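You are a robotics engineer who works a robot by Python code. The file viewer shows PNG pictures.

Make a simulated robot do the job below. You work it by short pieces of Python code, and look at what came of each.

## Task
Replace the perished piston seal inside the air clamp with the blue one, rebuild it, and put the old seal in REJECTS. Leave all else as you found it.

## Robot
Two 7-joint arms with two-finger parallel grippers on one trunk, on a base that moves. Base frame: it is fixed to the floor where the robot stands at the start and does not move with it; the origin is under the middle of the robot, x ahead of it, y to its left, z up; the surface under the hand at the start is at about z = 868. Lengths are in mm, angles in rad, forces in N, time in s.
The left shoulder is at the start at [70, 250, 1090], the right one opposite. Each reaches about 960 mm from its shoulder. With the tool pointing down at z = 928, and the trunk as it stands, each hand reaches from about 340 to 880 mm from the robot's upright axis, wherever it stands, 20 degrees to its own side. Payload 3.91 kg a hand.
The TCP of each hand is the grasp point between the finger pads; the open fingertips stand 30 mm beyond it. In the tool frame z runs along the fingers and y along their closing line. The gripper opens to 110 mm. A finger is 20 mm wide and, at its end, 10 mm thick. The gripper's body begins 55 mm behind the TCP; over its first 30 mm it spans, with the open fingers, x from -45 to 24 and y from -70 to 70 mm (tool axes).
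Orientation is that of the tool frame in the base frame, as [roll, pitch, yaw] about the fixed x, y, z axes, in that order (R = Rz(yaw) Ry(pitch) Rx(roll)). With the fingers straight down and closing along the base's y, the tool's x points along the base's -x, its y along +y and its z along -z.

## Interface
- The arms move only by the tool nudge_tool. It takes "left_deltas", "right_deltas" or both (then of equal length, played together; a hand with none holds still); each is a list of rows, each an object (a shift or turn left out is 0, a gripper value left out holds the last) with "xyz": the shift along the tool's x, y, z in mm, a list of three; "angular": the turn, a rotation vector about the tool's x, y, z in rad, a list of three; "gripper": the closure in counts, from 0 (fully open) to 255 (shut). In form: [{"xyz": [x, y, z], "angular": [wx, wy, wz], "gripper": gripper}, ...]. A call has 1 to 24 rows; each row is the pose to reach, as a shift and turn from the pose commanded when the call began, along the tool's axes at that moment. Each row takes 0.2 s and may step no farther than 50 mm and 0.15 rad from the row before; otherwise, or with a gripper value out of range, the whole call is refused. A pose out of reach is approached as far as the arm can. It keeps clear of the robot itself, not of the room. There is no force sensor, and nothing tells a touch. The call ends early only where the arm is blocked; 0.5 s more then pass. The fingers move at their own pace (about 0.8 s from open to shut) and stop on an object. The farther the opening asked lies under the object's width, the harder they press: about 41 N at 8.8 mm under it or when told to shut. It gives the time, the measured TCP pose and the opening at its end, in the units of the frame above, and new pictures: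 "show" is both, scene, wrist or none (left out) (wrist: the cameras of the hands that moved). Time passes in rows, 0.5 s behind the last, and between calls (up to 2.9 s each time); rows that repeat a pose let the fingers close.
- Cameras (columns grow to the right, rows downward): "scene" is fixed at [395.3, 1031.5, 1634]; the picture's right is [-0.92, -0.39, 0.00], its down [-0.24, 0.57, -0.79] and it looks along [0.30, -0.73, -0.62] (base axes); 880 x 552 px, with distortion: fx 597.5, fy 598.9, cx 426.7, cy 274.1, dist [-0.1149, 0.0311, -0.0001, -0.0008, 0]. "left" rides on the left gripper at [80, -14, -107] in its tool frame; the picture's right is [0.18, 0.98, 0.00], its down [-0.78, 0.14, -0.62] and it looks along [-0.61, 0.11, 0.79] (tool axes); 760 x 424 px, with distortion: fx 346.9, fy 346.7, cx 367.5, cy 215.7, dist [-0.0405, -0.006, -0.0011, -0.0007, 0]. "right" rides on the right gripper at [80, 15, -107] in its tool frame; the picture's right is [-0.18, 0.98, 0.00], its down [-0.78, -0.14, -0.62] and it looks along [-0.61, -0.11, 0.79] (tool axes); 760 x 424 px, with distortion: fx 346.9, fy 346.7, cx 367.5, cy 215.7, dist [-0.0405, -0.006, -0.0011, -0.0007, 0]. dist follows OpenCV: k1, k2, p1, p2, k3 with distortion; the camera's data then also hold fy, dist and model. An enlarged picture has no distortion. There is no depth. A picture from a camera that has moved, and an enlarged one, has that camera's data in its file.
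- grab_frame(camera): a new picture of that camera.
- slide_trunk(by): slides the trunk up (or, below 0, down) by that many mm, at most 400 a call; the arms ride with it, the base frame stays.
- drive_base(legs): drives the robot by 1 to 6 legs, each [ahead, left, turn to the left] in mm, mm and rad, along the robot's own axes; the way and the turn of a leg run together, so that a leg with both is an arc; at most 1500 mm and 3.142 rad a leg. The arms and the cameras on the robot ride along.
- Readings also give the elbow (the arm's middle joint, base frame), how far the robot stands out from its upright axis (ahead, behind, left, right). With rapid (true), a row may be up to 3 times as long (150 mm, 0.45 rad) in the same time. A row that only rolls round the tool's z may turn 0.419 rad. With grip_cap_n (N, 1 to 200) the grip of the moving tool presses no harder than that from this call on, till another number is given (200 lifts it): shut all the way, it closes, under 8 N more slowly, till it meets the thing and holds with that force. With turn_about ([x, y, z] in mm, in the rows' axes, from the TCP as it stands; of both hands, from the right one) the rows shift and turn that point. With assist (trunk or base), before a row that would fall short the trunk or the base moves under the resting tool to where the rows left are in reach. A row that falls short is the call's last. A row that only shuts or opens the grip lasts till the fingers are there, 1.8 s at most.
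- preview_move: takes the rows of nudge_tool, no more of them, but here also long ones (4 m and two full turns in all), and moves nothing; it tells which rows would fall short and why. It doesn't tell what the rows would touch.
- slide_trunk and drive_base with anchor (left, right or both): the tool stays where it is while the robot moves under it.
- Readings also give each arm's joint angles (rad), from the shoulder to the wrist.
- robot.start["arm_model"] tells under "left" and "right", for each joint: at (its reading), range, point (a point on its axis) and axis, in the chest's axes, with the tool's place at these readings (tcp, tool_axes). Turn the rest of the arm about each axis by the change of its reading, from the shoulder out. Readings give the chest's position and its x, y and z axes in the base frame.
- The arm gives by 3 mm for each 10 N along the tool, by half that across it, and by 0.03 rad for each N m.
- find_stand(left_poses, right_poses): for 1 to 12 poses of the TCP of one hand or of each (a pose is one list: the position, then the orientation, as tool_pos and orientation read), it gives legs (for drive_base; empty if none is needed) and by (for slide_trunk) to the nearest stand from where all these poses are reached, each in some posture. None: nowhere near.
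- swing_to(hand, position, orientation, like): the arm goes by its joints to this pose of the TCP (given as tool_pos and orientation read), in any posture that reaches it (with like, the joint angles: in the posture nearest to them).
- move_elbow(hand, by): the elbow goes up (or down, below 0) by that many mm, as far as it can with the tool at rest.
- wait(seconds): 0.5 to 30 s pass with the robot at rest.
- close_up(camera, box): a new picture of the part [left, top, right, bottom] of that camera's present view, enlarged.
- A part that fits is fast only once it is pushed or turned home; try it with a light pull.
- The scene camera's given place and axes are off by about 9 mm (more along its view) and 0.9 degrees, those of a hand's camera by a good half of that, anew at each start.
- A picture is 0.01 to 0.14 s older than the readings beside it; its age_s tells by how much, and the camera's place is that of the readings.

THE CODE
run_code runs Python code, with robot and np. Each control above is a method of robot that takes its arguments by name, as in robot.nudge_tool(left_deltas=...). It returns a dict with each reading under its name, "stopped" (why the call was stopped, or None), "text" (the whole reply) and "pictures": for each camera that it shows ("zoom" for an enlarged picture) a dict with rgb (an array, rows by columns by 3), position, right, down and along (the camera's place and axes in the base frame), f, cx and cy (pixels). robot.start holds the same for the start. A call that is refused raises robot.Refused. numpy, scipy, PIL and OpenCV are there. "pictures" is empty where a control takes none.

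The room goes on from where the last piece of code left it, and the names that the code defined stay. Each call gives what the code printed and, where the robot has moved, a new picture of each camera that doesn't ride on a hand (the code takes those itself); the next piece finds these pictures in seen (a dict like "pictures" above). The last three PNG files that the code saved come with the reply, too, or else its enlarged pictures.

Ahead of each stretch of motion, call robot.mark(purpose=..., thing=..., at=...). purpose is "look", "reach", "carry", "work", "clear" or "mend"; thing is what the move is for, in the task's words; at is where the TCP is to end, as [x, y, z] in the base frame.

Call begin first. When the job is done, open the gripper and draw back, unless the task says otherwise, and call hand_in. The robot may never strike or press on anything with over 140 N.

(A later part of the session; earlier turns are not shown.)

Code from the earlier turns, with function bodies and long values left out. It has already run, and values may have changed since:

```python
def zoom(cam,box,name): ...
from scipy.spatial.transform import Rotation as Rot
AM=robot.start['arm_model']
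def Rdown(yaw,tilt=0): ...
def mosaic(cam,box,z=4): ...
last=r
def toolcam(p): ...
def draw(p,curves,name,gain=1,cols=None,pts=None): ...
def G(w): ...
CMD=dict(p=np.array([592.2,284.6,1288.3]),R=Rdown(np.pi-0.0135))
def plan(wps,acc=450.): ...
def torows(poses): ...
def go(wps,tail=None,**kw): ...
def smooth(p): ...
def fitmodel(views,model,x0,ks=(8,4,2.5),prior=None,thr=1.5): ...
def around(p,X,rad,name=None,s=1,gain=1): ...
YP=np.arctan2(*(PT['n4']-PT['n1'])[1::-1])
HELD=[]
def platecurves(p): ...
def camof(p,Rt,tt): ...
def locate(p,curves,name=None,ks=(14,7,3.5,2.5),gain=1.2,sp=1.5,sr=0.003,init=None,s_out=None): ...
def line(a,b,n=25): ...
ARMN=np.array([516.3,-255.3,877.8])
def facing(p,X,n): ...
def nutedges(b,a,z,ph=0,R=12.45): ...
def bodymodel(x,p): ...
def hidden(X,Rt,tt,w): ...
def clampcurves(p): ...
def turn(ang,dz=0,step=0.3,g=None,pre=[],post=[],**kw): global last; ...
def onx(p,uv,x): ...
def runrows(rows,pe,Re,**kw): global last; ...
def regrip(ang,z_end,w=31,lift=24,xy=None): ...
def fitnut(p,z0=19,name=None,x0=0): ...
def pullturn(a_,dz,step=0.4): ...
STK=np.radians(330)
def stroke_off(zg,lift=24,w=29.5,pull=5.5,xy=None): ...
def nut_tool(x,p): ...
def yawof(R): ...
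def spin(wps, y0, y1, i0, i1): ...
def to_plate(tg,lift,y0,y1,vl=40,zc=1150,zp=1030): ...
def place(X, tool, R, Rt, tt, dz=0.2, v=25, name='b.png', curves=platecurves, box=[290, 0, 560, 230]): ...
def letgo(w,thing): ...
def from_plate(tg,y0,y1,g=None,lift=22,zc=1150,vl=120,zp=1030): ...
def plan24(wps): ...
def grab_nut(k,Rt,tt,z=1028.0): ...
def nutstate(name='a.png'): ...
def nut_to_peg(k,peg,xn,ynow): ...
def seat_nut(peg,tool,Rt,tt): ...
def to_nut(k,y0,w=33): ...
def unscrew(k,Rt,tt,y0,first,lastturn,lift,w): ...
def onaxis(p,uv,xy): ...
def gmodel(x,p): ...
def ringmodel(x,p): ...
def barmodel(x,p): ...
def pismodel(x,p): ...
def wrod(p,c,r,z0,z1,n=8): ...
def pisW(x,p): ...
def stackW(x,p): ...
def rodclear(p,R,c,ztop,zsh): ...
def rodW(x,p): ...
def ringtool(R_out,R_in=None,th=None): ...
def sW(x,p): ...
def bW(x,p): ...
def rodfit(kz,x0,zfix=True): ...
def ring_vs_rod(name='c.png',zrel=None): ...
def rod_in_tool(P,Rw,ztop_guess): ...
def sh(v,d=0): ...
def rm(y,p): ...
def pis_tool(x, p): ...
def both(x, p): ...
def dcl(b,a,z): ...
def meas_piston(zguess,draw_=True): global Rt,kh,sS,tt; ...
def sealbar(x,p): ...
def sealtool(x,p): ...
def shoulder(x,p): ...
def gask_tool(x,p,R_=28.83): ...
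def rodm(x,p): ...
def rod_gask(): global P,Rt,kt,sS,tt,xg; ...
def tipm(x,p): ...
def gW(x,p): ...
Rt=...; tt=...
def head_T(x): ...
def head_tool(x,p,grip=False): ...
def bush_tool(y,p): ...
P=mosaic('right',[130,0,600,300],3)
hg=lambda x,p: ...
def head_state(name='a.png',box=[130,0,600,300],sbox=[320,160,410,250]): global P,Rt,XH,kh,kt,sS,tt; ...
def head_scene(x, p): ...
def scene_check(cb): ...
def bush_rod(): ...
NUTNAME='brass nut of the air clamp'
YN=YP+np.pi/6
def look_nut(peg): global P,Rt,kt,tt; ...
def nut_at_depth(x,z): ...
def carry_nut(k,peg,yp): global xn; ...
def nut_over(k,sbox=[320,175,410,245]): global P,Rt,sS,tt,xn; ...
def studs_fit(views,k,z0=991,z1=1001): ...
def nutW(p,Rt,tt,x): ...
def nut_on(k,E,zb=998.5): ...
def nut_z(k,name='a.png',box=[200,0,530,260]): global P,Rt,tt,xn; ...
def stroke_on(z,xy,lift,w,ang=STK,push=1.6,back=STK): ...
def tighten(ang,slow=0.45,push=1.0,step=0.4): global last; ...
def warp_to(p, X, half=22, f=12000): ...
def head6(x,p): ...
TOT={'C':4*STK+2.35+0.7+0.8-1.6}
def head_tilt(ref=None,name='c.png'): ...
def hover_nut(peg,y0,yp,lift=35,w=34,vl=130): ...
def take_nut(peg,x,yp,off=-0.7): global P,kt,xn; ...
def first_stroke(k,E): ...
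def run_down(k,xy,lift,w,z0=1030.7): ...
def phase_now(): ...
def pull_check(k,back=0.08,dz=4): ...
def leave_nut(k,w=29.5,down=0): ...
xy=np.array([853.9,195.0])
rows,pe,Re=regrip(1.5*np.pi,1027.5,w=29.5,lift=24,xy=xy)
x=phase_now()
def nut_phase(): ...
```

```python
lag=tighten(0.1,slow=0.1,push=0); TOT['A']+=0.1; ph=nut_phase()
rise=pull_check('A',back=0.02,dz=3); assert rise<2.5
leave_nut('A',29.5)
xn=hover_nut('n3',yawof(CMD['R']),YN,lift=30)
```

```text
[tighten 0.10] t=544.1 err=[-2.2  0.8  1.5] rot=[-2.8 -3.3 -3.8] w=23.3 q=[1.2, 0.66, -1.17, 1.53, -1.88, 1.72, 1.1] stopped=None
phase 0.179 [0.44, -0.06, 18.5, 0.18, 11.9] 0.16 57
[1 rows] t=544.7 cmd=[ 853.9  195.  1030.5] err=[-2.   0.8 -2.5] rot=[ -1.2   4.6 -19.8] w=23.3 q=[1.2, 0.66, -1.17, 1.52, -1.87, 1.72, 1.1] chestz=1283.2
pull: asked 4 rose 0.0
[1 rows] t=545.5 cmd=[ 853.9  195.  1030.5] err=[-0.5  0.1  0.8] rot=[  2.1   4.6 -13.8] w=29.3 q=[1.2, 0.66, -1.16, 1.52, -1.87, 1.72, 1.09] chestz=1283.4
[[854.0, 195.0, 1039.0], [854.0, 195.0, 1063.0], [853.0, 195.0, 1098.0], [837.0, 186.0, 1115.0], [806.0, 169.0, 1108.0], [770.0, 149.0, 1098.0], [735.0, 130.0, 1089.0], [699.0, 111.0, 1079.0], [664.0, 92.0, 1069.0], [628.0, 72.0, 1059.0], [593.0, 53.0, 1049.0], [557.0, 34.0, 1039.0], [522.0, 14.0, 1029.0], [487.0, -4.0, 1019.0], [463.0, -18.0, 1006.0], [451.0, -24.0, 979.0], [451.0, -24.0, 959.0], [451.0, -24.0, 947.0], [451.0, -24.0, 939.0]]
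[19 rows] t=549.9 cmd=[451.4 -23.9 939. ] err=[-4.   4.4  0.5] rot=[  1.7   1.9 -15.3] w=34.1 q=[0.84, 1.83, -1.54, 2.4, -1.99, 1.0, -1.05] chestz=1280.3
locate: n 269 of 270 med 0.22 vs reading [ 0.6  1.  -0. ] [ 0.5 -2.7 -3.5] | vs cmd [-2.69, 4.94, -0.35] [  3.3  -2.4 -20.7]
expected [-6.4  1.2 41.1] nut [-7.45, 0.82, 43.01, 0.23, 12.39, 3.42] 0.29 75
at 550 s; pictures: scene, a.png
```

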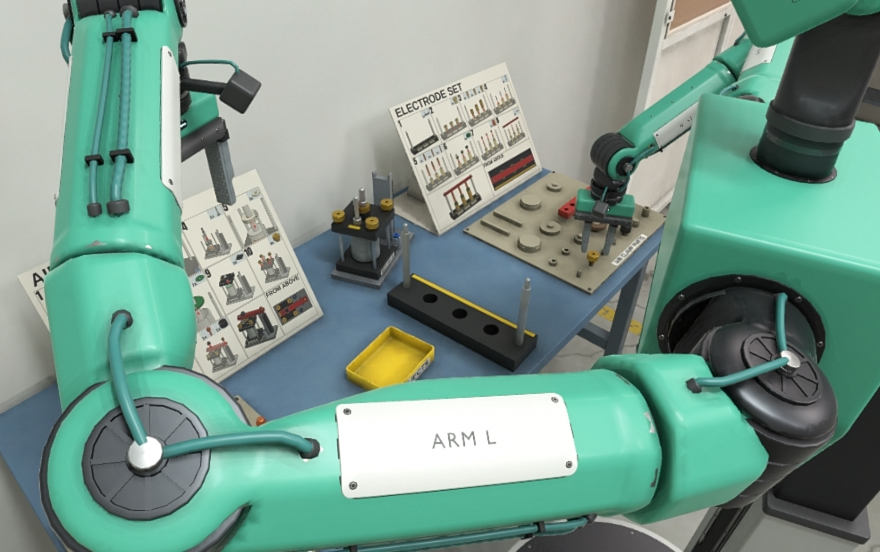

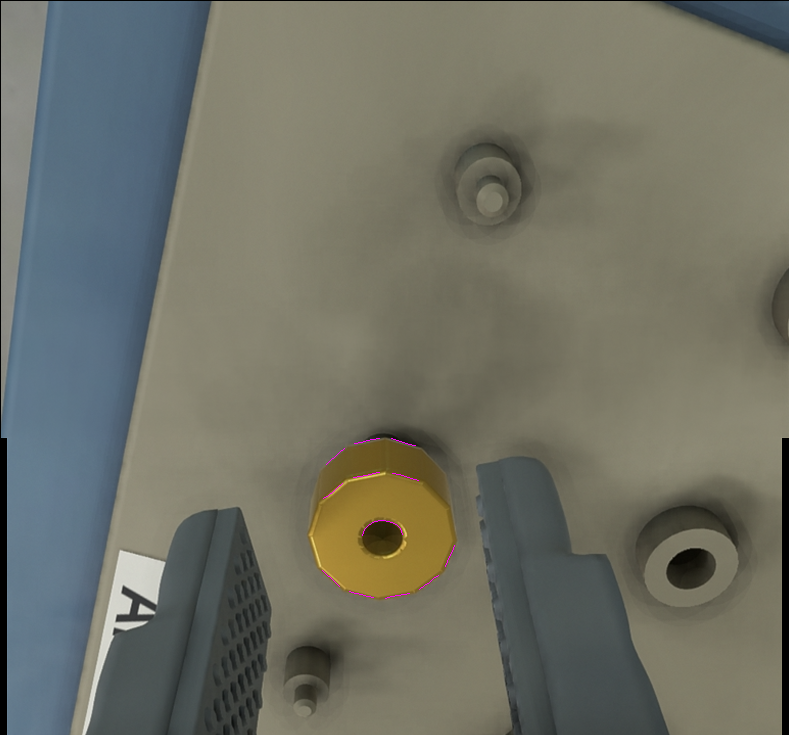

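```python
Rz=Rot.from_rotvec([0,0,-0.02]).as_matrix(); p0=np.array([853.9,195.0,1030.5])
CMD['p']=p0+Rz@(CMD['p']-p0); CMD['R']=Rz@CMD['R']; TOT['A']+=0.02; print(CMD['p'],np.array(last['right_tool_pos'])-CMD['p'])
take_nut('n3',xn,YN)
E=carry_nut('D','n3',YN)
```

```text
[447.2 -15.8 939. ] [ 0.2 -3.7  0.5]
nut at [-6.3  1.  41.1]
[5 rows] t=552.1 cmd=[449.3 -21.7 916.1] err=[-0.7 -3.2 -0.2] rot=[-6.2  0.4  7.7] w=23.3 q=[0.81, 1.79, -1.57, 2.37, -2.05, 0.96, -1.05] chestz=1280.3
nut in hand [-2.46, -0.39, 22.15, 0.24, 13.34, 3.66] 0.52 75
  -> [-0.86, -0.07, 19.7]
[[449.0, -22.0, 924.0], [449.0, -22.0, 938.0], [450.0, -22.0, 968.0], [473.0, -14.0, 997.0], [513.0, -2.0, 1013.0], [554.0, 11.0, 1024.0], [596.0, 24.0, 1036.0], [637.0, 37.0, 1047.0], [679.0, 50.0, 1059.0], [720.0, 62.0, 1070.0], [762.0, 75.0, 1082.0], [803.0, 88.0, 1093.0], [845.0, 101.0, 1105.0], [886.0, 114.0, 1116.0], [922.0, 125.0, 1117.0], [929.0, 127.0, 1087.0], [929.0, 127.0, 1069.0], [929.0, 127.0, 1057.0], [929.0, 127.0, 1050.0]]
every row is in reach
[19 rows] t=556.5 cmd=[ 929.3  127.4 1049.7] err=[-1.7  0.8  0.1] rot=[1.6 0.4 4.2] w=23.3 q=[1.35, 0.63, -1.26, 1.18, -1.81, 1.66, -2.87] chestz=1279.8
locate: n 43 of 137 med 0.19 vs reading [ 2.1 -0.4  0.6] [ 0.7 -0.6 -0.5] | vs cmd [0.19, 1.27, 0.96] [2.9 1.2 3.7]
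nut in hand [-0.19, -0.13, 19.03, 0.25, 11.98, 3.29] 0.19 75
  same depth [-0.63, -0.22, 19.7]
nut bottom vs stud [1.23, 1.23, 1011.45]
at 556 s; pictures: scene, c.png, a.png, b.png
```

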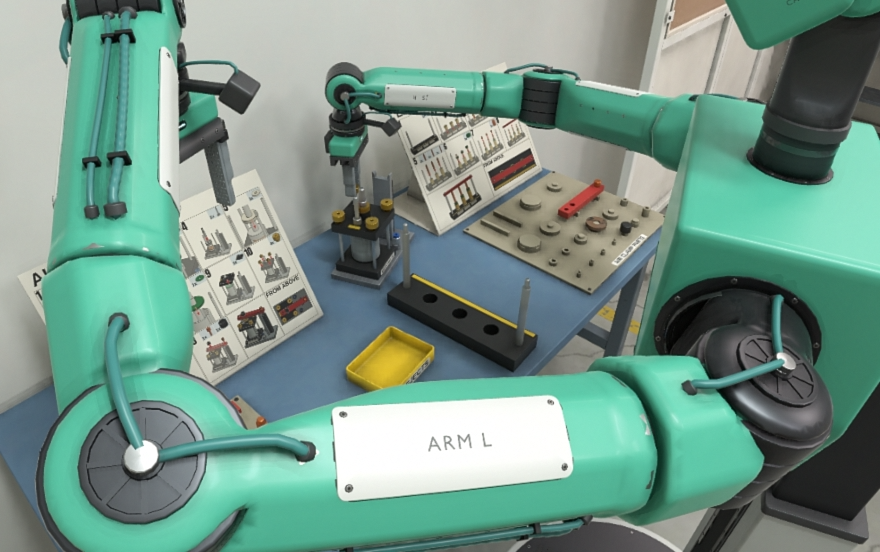

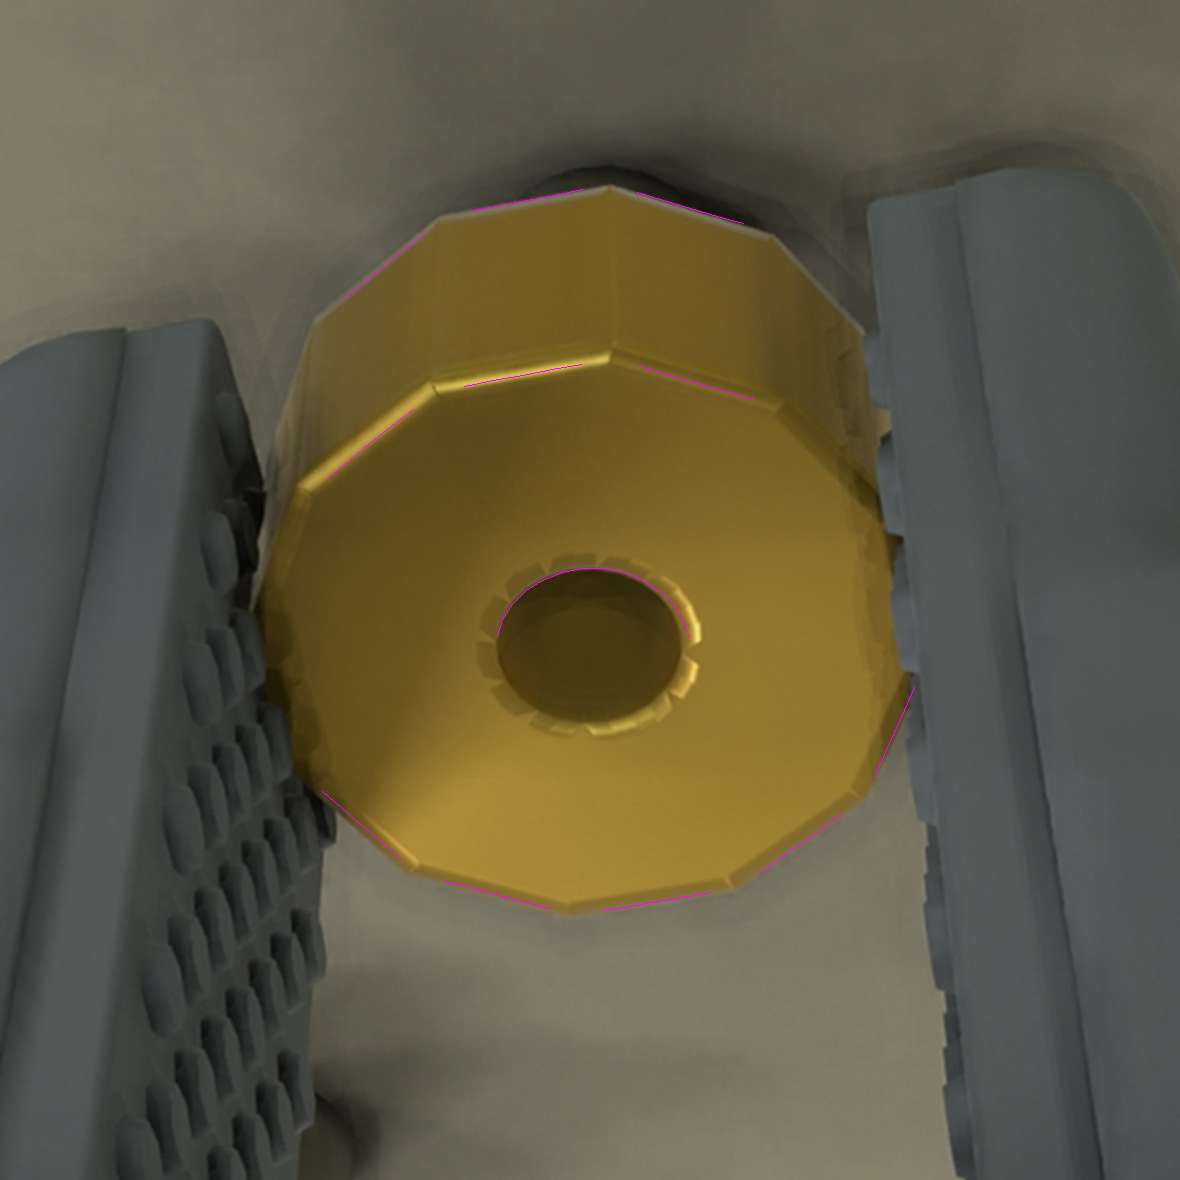

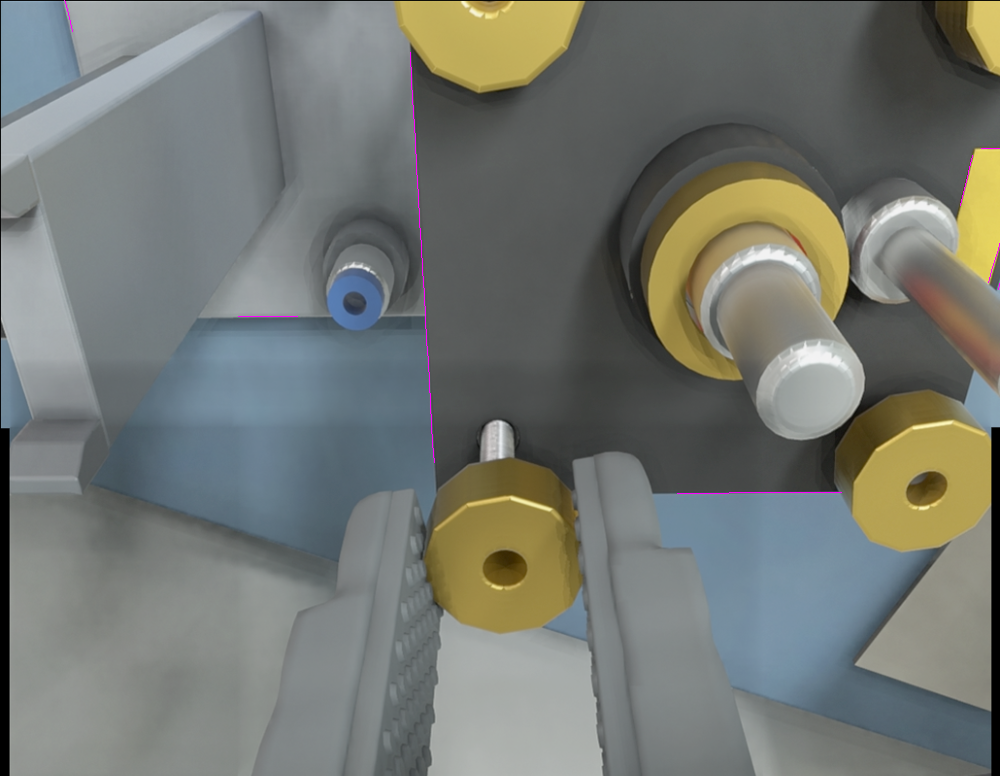

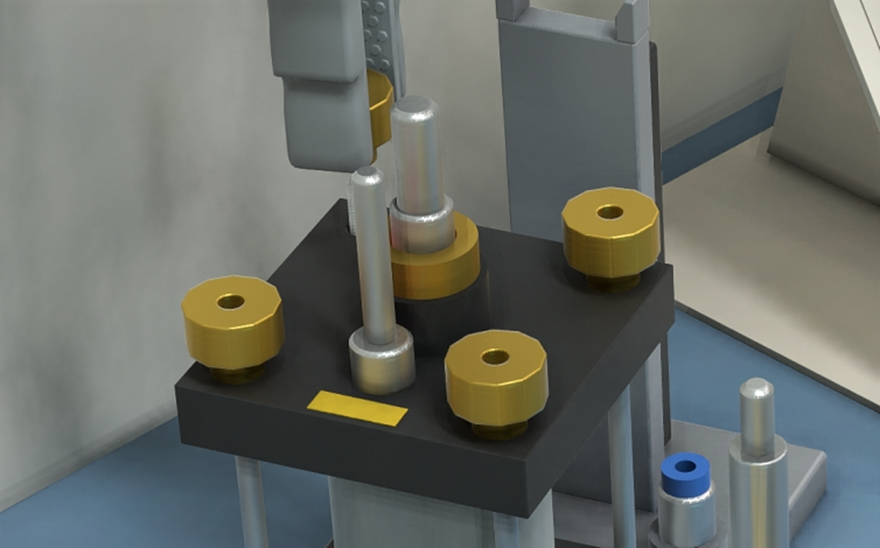

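```python
kh=camof(P,Rt,tt); kh['cam']='right'; smooth(kh); sf=studs_fit([kh],'D',990.5,997); print(sf)
xn[0]=-0.65
E=nut_on('D',E+[-0.2,0,0])
assert E[2]<1000 and np.hypot(*E[:2])<1.1
bias=tt-CMD['p']; print(bias)
x=first_stroke('D',E)
```

```text
(array([-0. , -0.2,  3. ]), 0.010067488629730281, 23)
[4 rows] t=558.0 cmd=[ 928.5  126.2 1036.7] err=[0.5 0.7 0.6] rot=[1.1 2.3 4.2] w=23.3 q=[1.33, 0.63, -1.26, 1.18, -1.81, 1.64, -2.88] chestz=1279.7
locate: n 30 of 134 med 0.21 vs reading [ 1.5 -1.   0.6] [ 0.5 -0.5 -0.5] | vs cmd [0.96, 0.67, 1.1] [3.6 2.5 3. ]
nut in hand [-0.19, -0.12, 19.02, 0.26, 12.02, 3.28] 0.17 75
  same depth [-0.63, -0.21, 19.7]
nut bottom vs stud [0.84, -0.55, 998.64]
[1.  0.7 1.1]
[18 rows] t=562.1 cmd=[ 928.8  126.3 1028.8] err=[-1.3  0.9  3.3] rot=[-1.6  4.   4.6] w=23.3 q=[1.06, 0.48, -0.7, 1.17, -2.26, 1.89, 2.74]
locate: n 47 of 122 med 0.21 vs reading [ 1.9 -1.1  0.2] [ 2.4 -0.9  0.4] | vs cmd [-0.05, 0.96, 3.21] [2.7 5.1 5.4]
nut in hand [0.16, -0.03, 18.59, 0.26, 11.87, 3.28] 0.05 75
   nut top z: by size 1013.42 by axis 1012.38 | tcp vs stud [-0.18, -0.28, 1032.02] phase 0.258
at 562 s; pictures: scene, b.png, a.png
```

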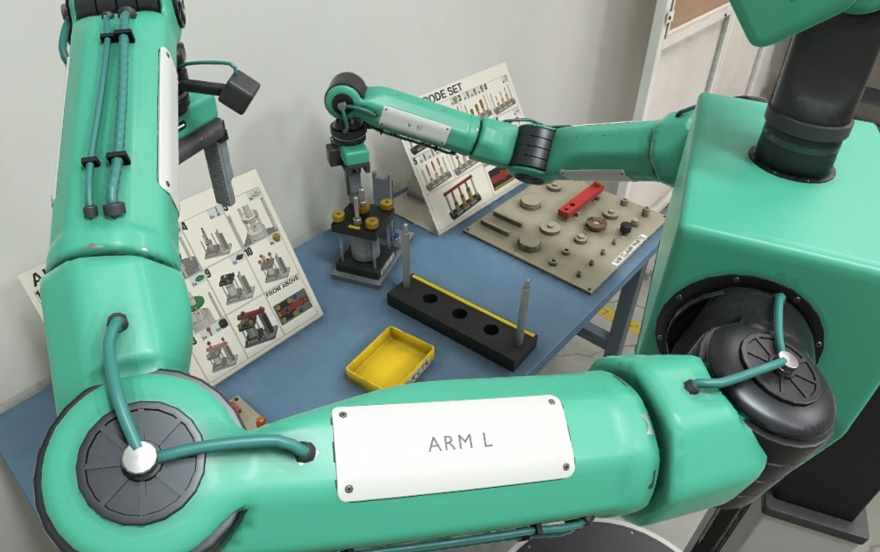

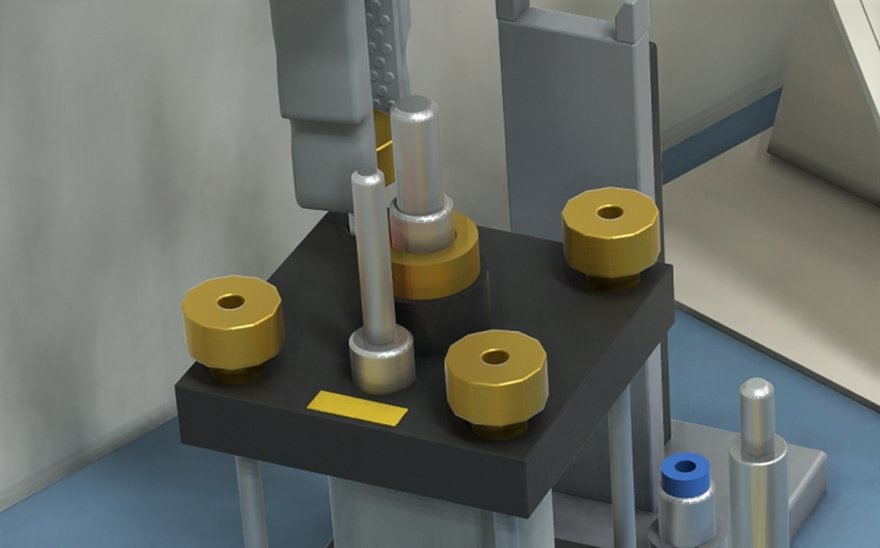

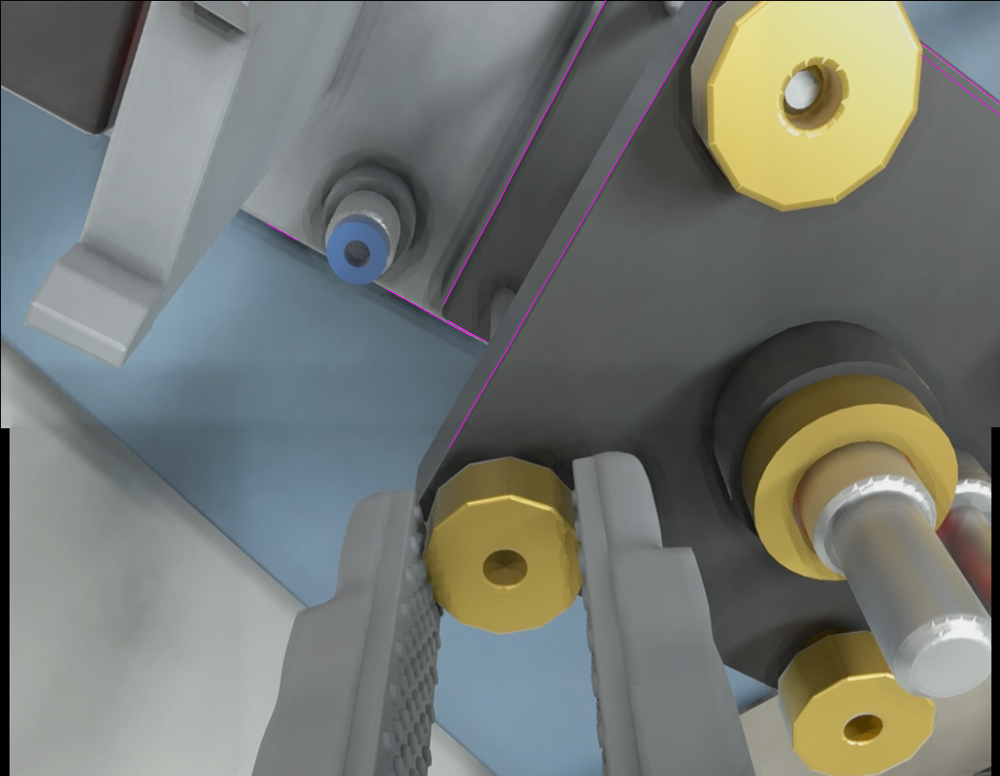

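```python
print(last['right_elbow'])
xy=np.array([928.6,126.4])
for i in range(3):
    stroke_on(1030.0-0.92*i,xy,0,31.5); TOT['D']+=STK; print(last['right_elbow']); assert last['right_elbow'][2]>1040
    if i!=1: x=nut_z('D','ab'[i//2]+'.png')
```

```text
[584.8, 15.4, 1121.3]
[19 rows] t=566.7 cmd=[ 928.6  126.4 1030. ] err=[-1.2 -0.3  0. ] rot=[0.6 4.3 7.2] w=23.3 q=[1.33, 0.63, -1.29, 1.18, -1.8, 1.62, -2.88]
[16 rows] t=570.3 cmd=[ 928.6  126.4 1028.4] err=[-0.6  0.9  0.3] rot=[-1.2 -1.1  4.6] w=23.3 q=[1.06, 0.48, -0.72, 1.18, -2.24, 1.87, 2.76]
[586.2, 11.3, 1124.9]
locate: n 44 of 122 med 0.22 vs reading [ 1.9 -0.7  0.2] [ 2.4 -1.   0.7] | vs cmd [0.26, 1.12, 0.59] [2.8 0.  4.7]
nut in hand [0.27, -0.05, 17.23, 0.26, 11.91, 3.27] 0.03 75
   nut top z: by size 1011.76 by axis 1011.05 | tcp vs stud [-0.07, -0.03, 1028.99] phase 0.26
[18 rows] t=574.9 cmd=[ 928.6  126.4 1029.1] err=[-0.5  0.8  0. ] rot=[0.2 6.2 8.2] w=23.3 q=[1.33, 0.63, -1.29, 1.17, -1.8, 1.62, -2.88]
[16 rows] t=578.5 cmd=[ 928.6  126.4 1027.5] err=[-0.6  0.8  0.7] rot=[-0.9  1.9  2.6] w=23.3 q=[1.07, 0.49, -0.73, 1.17, -2.23, 1.87, 2.76]
[586.9, 12.7, 1123.6]
[18 rows] t=583.5 cmd=[ 928.6  126.4 1028.2] err=[-0.9  0.8  0.1] rot=[1.1 2.3 3.2] w=23.3 q=[1.33, 0.63, -1.28, 1.18, -1.81, 1.62, -2.88]
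[16 rows] t=587.2 cmd=[ 928.6  126.4 1026.6] err=[-0.9  0.8  0.1] rot=[-1.2 -1.1 -0.4] w=23.3 q=[1.06, 0.49, -0.73, 1.18, -2.24, 1.87, 2.76]
[584.2, 9.4, 1123.9]
locate: n 48 of 121 med 0.24 vs reading [ 1.1 -0.6  0.3] [ 2.7 -1.1  0.1] | vs cmd [0.09, 0.96, 0.96] [ 2.5 -0.6 -1.5]
nut in hand [-0.05, -0.06, 17.78, 0.26, 11.91, 3.26] 0.05 75
   nut top z: by size 1009.74 by axis 1009.17 | tcp vs stud [-0.24, -0.18, 1027.52] phase 0.26
at 587 s; pictures: scene, a.png, b.png
```

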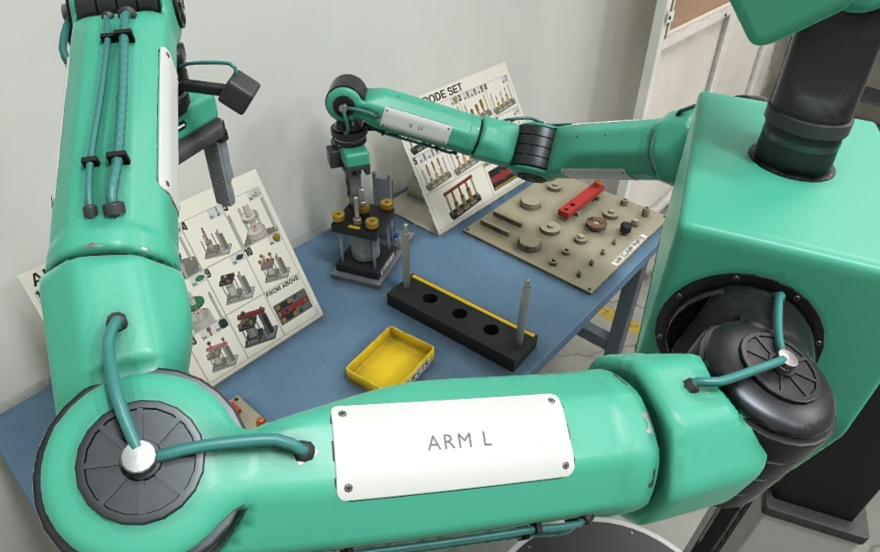

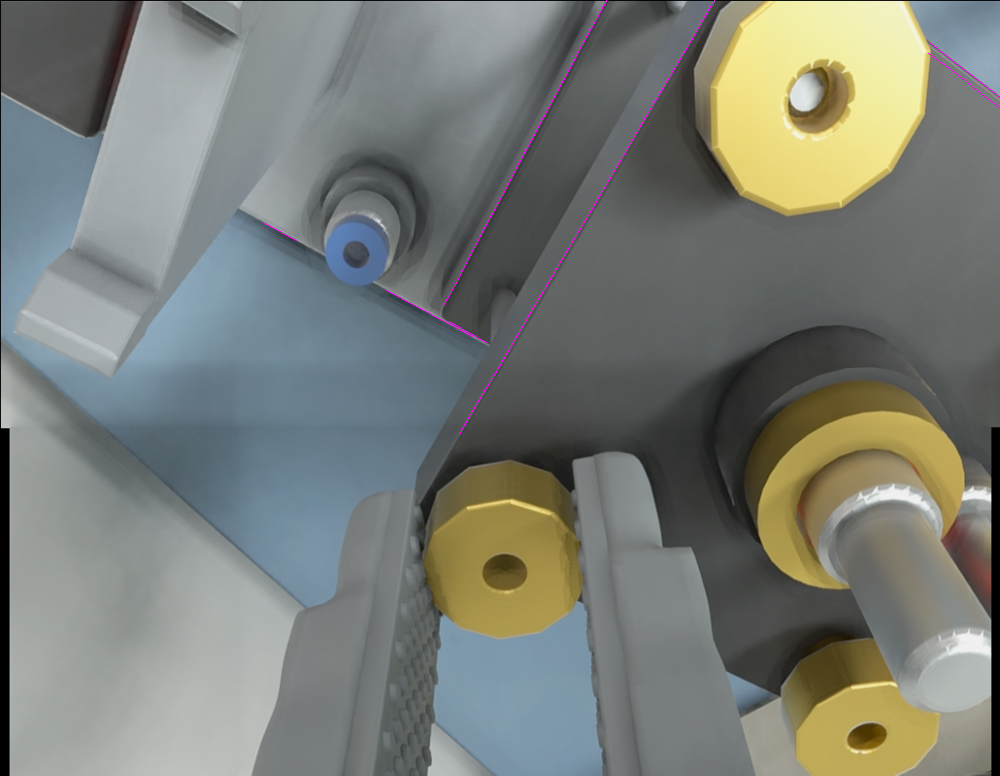

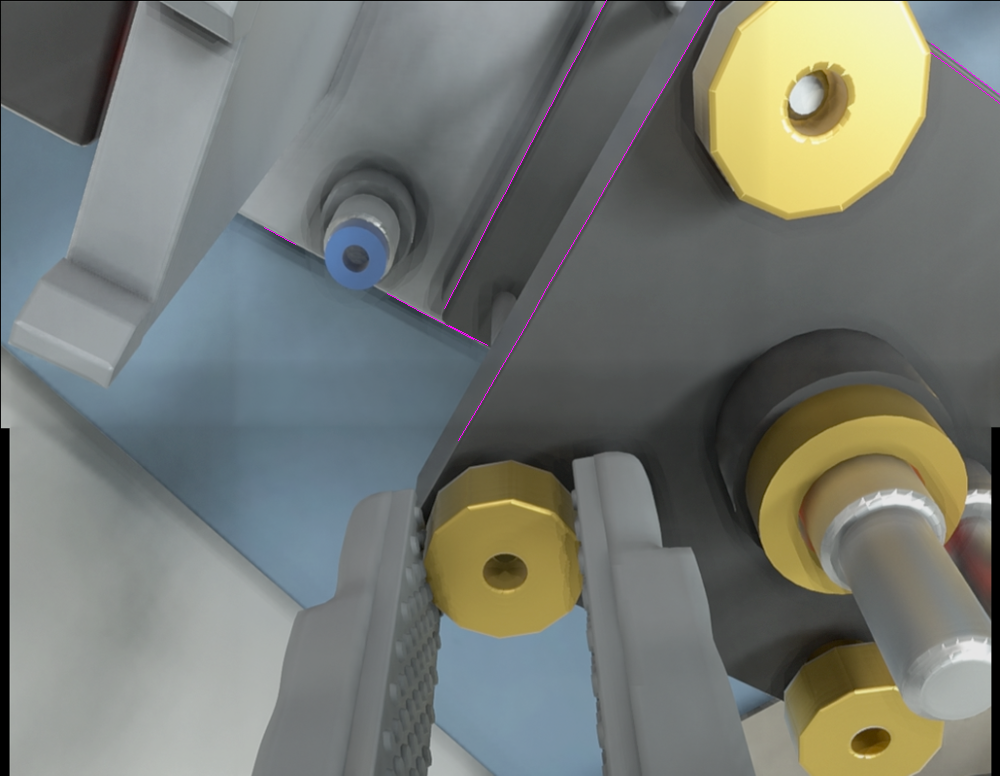

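```python
rows,pe,Re=regrip(1.5*np.pi,1027.6,w=31.5,lift=0,xy=xy); runrows(rows,pe,Re)
lag=tighten(2.55,slow=0.6); TOT['D']+=2.55; ph=nut_phase(); print(TOT['D'])
for i in range(3):
    if ph<0.2: break
    st=0.15 if ph<0.24 else 0.3
    lag=tighten(st,slow=st,push=0); TOT['D']+=st; ph=nut_phase(); print(TOT['D'])
s_=head_tilt()
```

```text
[16 rows] t=591.2 cmd=[ 928.6  126.4 1027.6] err=[ 0.1  0.3 -0.2] rot=[-4.  -3.   9.2] w=23.3 q=[1.29, 0.62, -1.22, 1.18, -1.86, 1.64, -1.84]
[tighten 2.55] t=593.9 err=[-0.7 -0.7  0.3] rot=[ 1.2  7.9 15.2] w=23.4 q=[1.19, 0.58, -1.02, 1.17, -2.0, 1.74, 0.67] stopped=None
phase 0.208 [0.12, -0.07, 18.5, 0.21, 11.87] 0.17 60
25.58834612632515
[tighten 0.15] t=594.5 err=[-0.6 -0.7  0.3] rot=[-0.8  2.4 21.2] w=23.4 q=[1.18, 0.58, -1.0, 1.17, -2.01, 1.74, 0.81] stopped=None
phase 0.17 [-0.02, -0.09, 18.5, 0.17, 11.91] 0.11 60
25.738346126325148
flat [1.75, -2.73, 969.95] [-0.3, -5.2, -0.8] 0.34 124
now [1.39, -2.38, 970.09] [0.2, -1.5, 2.6] 0.28 120
at 594 s; pictures: scene, a.png, b.png, c.png
```

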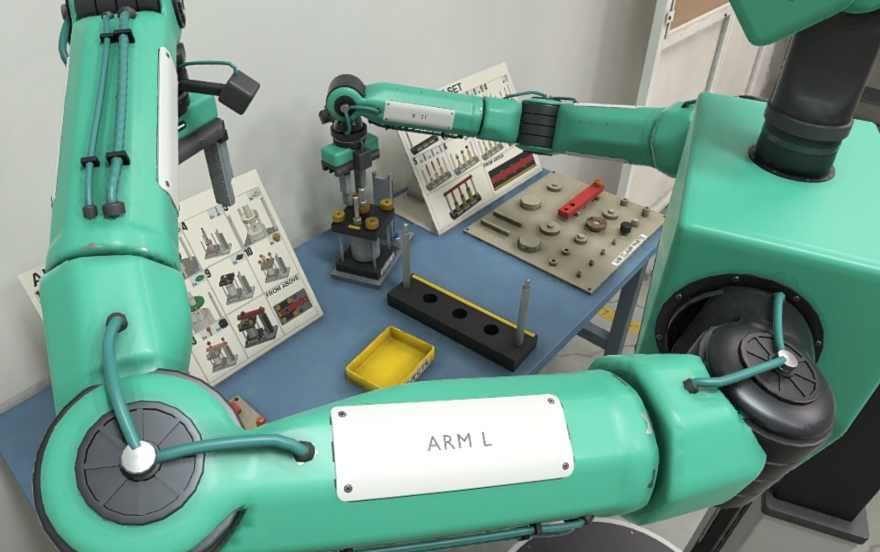

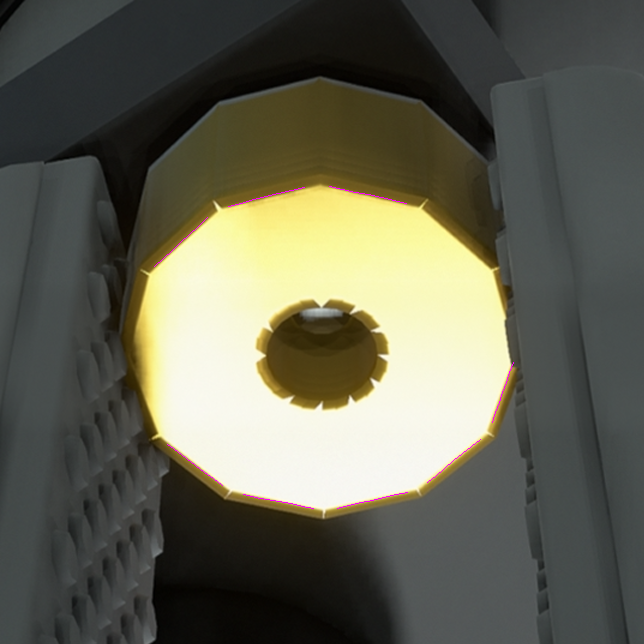

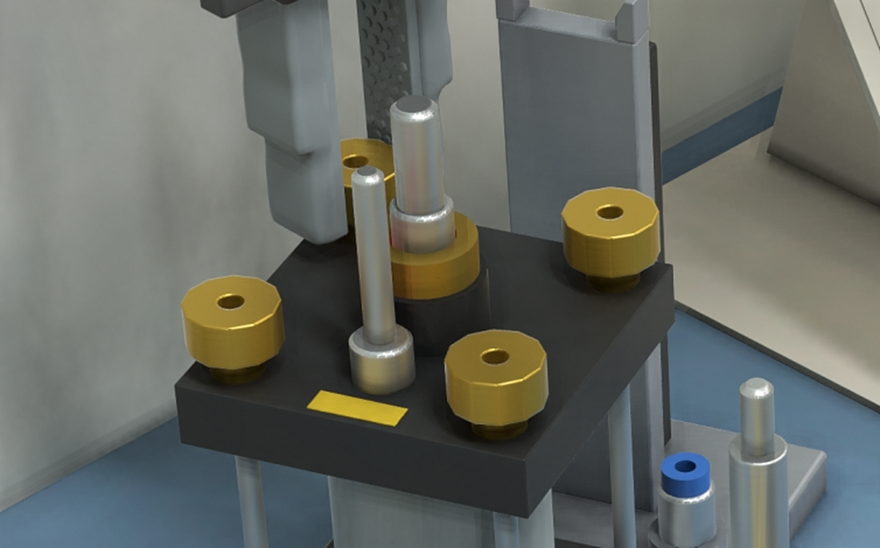

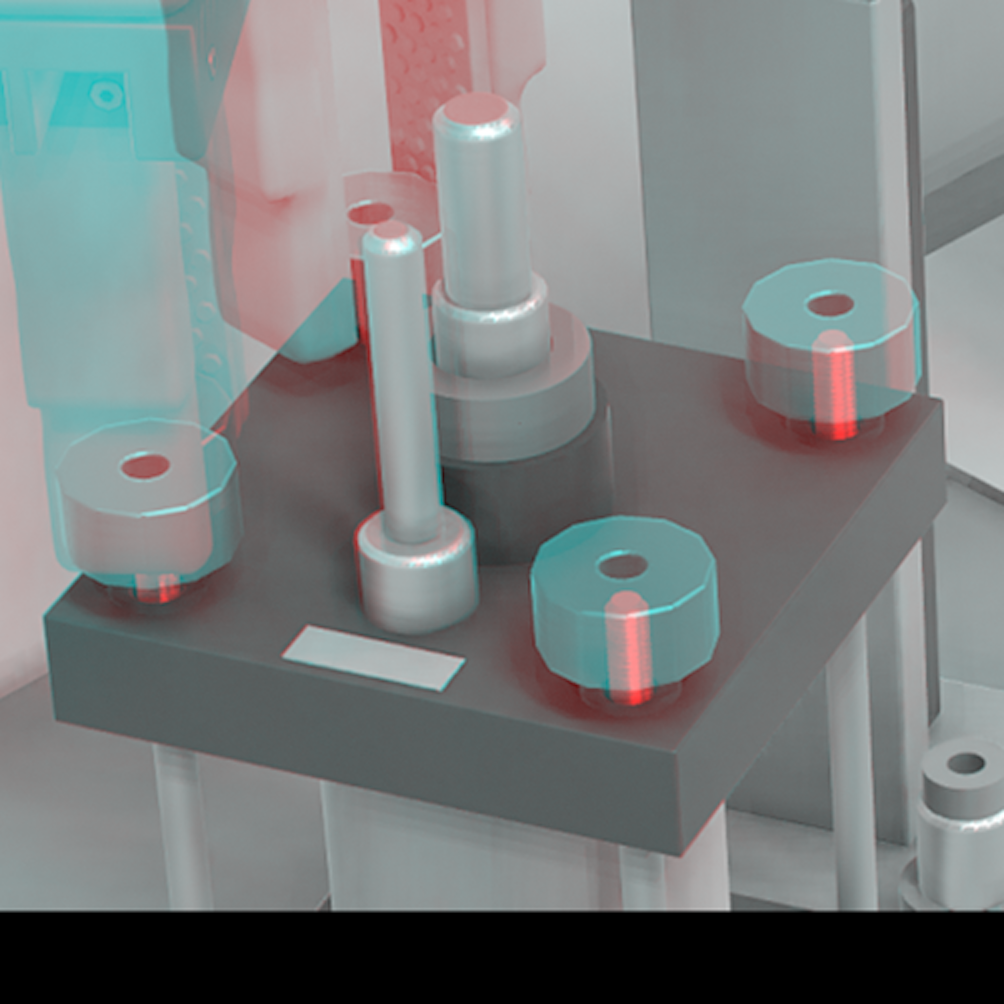

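```python
rise=pull_check('D',back=0.02,dz=3); assert rise<2.5
leave_nut('D',31)
yc=1.25-2*np.pi/6; y0=yawof(CMD['R']); p0=CMD['p'].copy(); tg=np.array([925.2,198.7,1028.0])
robot.mark(purpose='reach',thing=NUTNAME,at=tg.tolist())
wps=[dict(p=np.r_[p0[:2],1056],v=110,r=9),dict(p=np.r_[tg[:2],1056],R=Rdown(yc),r=9,v=130),dict(p=tg+[0,0,10],v=70),dict(p=tg,v=45)]
ps=plan(wps); print([(np.round(p).tolist(),round(yawof(R),2)) for p,R,g in ps])
go(wps,tail=255); assert 22.5<last['right_width']<25.2
ph=nut_phase()
robot.mark(purpose='work',thing=NUTNAME,at=tg.tolist())
for i in range(4):
    if i and ph<0.2: break
    st=0.15 if ph<0.24 else 0.3
    lag=tighten(st,slow=st,push=0); TOT['C']+=st; ph=nut_phase(); print(TOT['C'])
```

```text
[1 rows] t=594.9 cmd=[ 928.6  126.4 1030.6] err=[-0.5 -0.7 -3.7] rot=[ 3.4  7.3 -0.8] w=23.4 q=[1.19, 0.58, -1.0, 1.18, -2.0, 1.75, 0.81] chestz=1282.8
pull: asked 4 rose 0.0
[1 rows] t=595.8 cmd=[ 928.6  126.4 1030.6] err=[ 0.1 -1.   0.8] rot=[-4.2  4.8  4.2] w=31.4 q=[1.19, 0.58, -1.01, 1.17, -2.01, 1.75, 0.8] chestz=1283.0
[([929.0, 126.0, 1038.0], np.float64(-0.36)), ([928.0, 130.0, 1055.0], np.float64(-0.33)), ([928.0, 146.0, 1056.0], np.float64(-0.21)), ([927.0, 163.0, 1056.0], np.float64(-0.08)), ([926.0, 180.0, 1056.0], np.float64(0.05)), ([925.0, 195.0, 1055.0], np.float64(0.18)), ([925.0, 199.0, 1044.0], np.float64(0.2)), ([925.0, 199.0, 1034.0], np.float64(0.2)), ([925.0, 199.0, 1028.0], np.float64(0.2))]
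[10 rows] t=598.5 cmd=[ 925.2  198.7 1028. ] err=[-1.4  0.9 -0.1] rot=[-5.3 -2.1  6.2] w=23.1 q=[1.22, 0.5, -1.08, 1.22, -1.99, 1.74, 0.38] chestz=1282.3
phase 0.259 [0.58, -0.02, 18.5, 0.26, 11.93] 0.12 61
[tighten 0.30] t=599.5 err=[-1.1  1.  -0.1] rot=[-4.5  1.4 14.2] w=23.1 q=[1.2, 0.49, -1.05, 1.21, -2.0, 1.76, 0.66] stopped=None
phase 0.241 [0.44, -0.0, 18.5, 0.24, 11.88] 0.22 58
25.58834612632515
[tighten 0.30] t=600.3 err=[-1.2  0.9 -0.2] rot=[ 0.9 -4.7 26.2] w=23.4 q=[1.19, 0.48, -1.02, 1.22, -2.02, 1.77, 0.95] stopped=None
phase 0.172 [0.39, -0.05, 18.5, 0.17, 11.83] 0.13 61
25.88834612632515
at 600 s; pictures: scene, a.png
```

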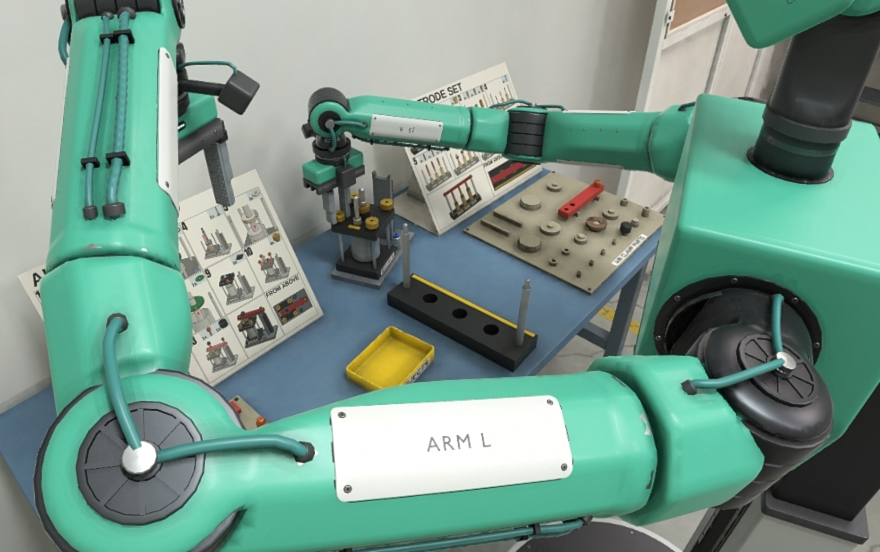

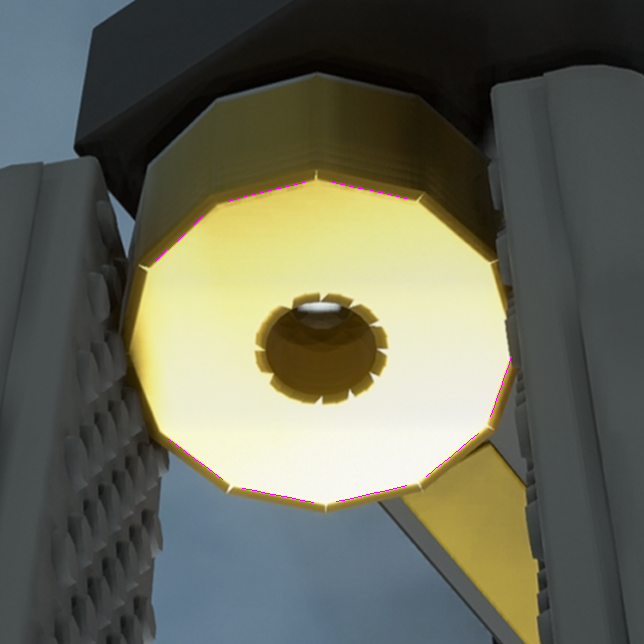

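```python
print(AM,ARMN)
rise=pull_check('C',back=0.025,dz=3); assert rise<2.5
leave_nut('C',29.5)
tg=np.array([516.2,-252.6,940])
robot.mark(purpose='reach',thing='red clamp arm',at=[516.5,-254,908.5])
wps=to_plate(tg,35,yawof(CMD['R']),YP,vl=130,zc=1122,zp=1015); wps[-3]['g']=G(41)
for w_ in wps[-2:]: w_['R']=Rdown(YP,0.027)
for w_ in wps: w_['w']=0.745
ps=plan(wps); print([np.round(p).tolist() for p,R,g in ps])
r=robot.preview_move(right_deltas=torows(ps[:24])); assert 'every row is in reach' in r['text'],r['text']
go(wps)
P=mosaic('right',[150,0,560,330],3); HELD[:]=[]
Rt,tt=locate(P,platecurves,'a.png')
zoom('scene',[320,165,410,255],'b.png')
```

```text
{'left': {'at': [1.77779, 0.71105, -1.25803, 1.57516, 1.74358, -2.01149, 0.92764], 'range': [[-1.15192, 2.96706], [-0.40143, 2.56563], [-2.56563, 2.56563], [0.03491, 2.51327], [-2.86234, 2.86234], [-2.00713, 2.00713], [-3.00197, 3.00197]], 'point': [[65.7, 174.2, 0.6], [65.7, 249.8, 0.6], [154.6, 328.1, 19.7], [372.9, 496.4, 72.8], [451.7, 423.7, 126.9], [587.4, 241.6, 235.1], [587.8, 241.6, 180.1]], 'axis': [[0.0, -1.0, -0.0002], [-0.2095, -0.0002, 0.9778], [-0.7409, -0.6526, -0.1588], [0.3956, -0.2329, -0.8884], [-0.5395, 0.7239, -0.43], [-0.8002, -0.5997, -0.0056], [-0.0068, -0.0003, 1.0]], 'slides': [False, False, False, False, False, False, False], 'tcp': [588.7, 241.6, 45.1], 'tool_axes': [[-1.0, 0.0, -0.0068], [0.0, 1.0, 0.0003], [0.0068, 0.0003, -1.0]]}, 'right': {'at': [1.61949, 0.6716, -1.01456, 2.20208, -1.1685, 2.00905, -1.50971], 'range': [[-1.15192, 2.96706], [-0.40143, 2.56563], [-2.56563, 2.56563], [0.03491, 2.51327], [-2.86234, 2.86234], [-2.00713, 2.00713], [-3.00197, 3.00197]], 'point': [[65.7, -174.6, 0.6], [65.7, -250.2, 0.5], [159.5, -324.9, 5.5], [388.4, -485.8, 28.1], [400.1, -381.0, 85.5],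 [385.5, -153.6, 192.2], [385.9, -153.6, 137.2]], 'axis': [[0.0, -1.0, -0.0002], [0.0526, 0.0002, -0.9986], [0.7818, -0.6222, 0.0411], [-0.3728, -0.4135, 0.8307], [-0.0579, 0.9038, 0.4239], [-0.9981, -0.0607, -0.0068], [0.0068, 0.0, -1.0]], 'slides': [False, False, False, False, False, False, False], 'tcp': [386.8, -153.6, 2.2], 'tool_axes': [[-1.0, 0.0003, -0.0068], [0.0003, 1.0, 0.0], [0.0068, 0.0, -1.0]]}} [ 516.3 -255.3  877.8]
[1 rows] t=600.9 cmd=[ 925.2  198.7 1032. ] err=[-1.1  0.9 -4.2] rot=[ 1.5 -0.6  1.2] w=23.4 q=[1.17, 0.48, -0.99, 1.22, -2.05, 1.78, 0.94] chestz=1284.8
pull: asked 4 rose 0.0
[1 rows] t=601.9 cmd=[ 925.2  198.7 1032. ] err=[-1.3 -0.2 -0.2] rot=[1.3 1.6 1.2] w=29.4 q=[1.17, 0.48, -0.99, 1.22, -2.05, 1.78, 0.94] chestz=1285.6
[[925.0, 199.0, 1040.0], [925.0, 199.0, 1063.0], [925.0, 199.0, 1094.0], [908.0, 180.0, 1116.0], [878.0, 147.0, 1110.0], [848.0, 114.0, 1102.0], [819.0, 81.0, 1094.0], [789.0, 48.0, 1086.0], [759.0, 15.0, 1079.0], [729.0, -18.0, 1071.0], [699.0, -50.0, 1063.0], [670.0, -83.0, 1055.0], [640.0, -116.0, 1047.0], [610.0, -149.0, 1040.0], [580.0, -182.0, 1032.0], [550.0, -215.0, 1024.0], [524.0, -245.0, 1009.0], [516.0, -253.0, 977.0], [516.0, -253.0, 959.0], [516.0, -253.0, 947.0], [516.0, -253.0, 940.0]]
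[21 rows] t=607.0 cmd=[ 516.2 -252.6  940. ] err=[ 0.5 -2.2  2.6] rot=[-3.   0.4  7.3] w=41.7 q=[0.94, 1.8, -1.5, 1.72, -1.47, 1.0, -1.37] chestz=1283.8
locate: n 250 of 270 med 0.26 vs reading [0.6 0.9 0.3] [ 3.1 -5.5 -3.1] | vs cmd [1.28, -2.25, 1.99] [ 1.1 -5.9  2. ]
at 607 s; pictures: scene, a.png, b.png
```

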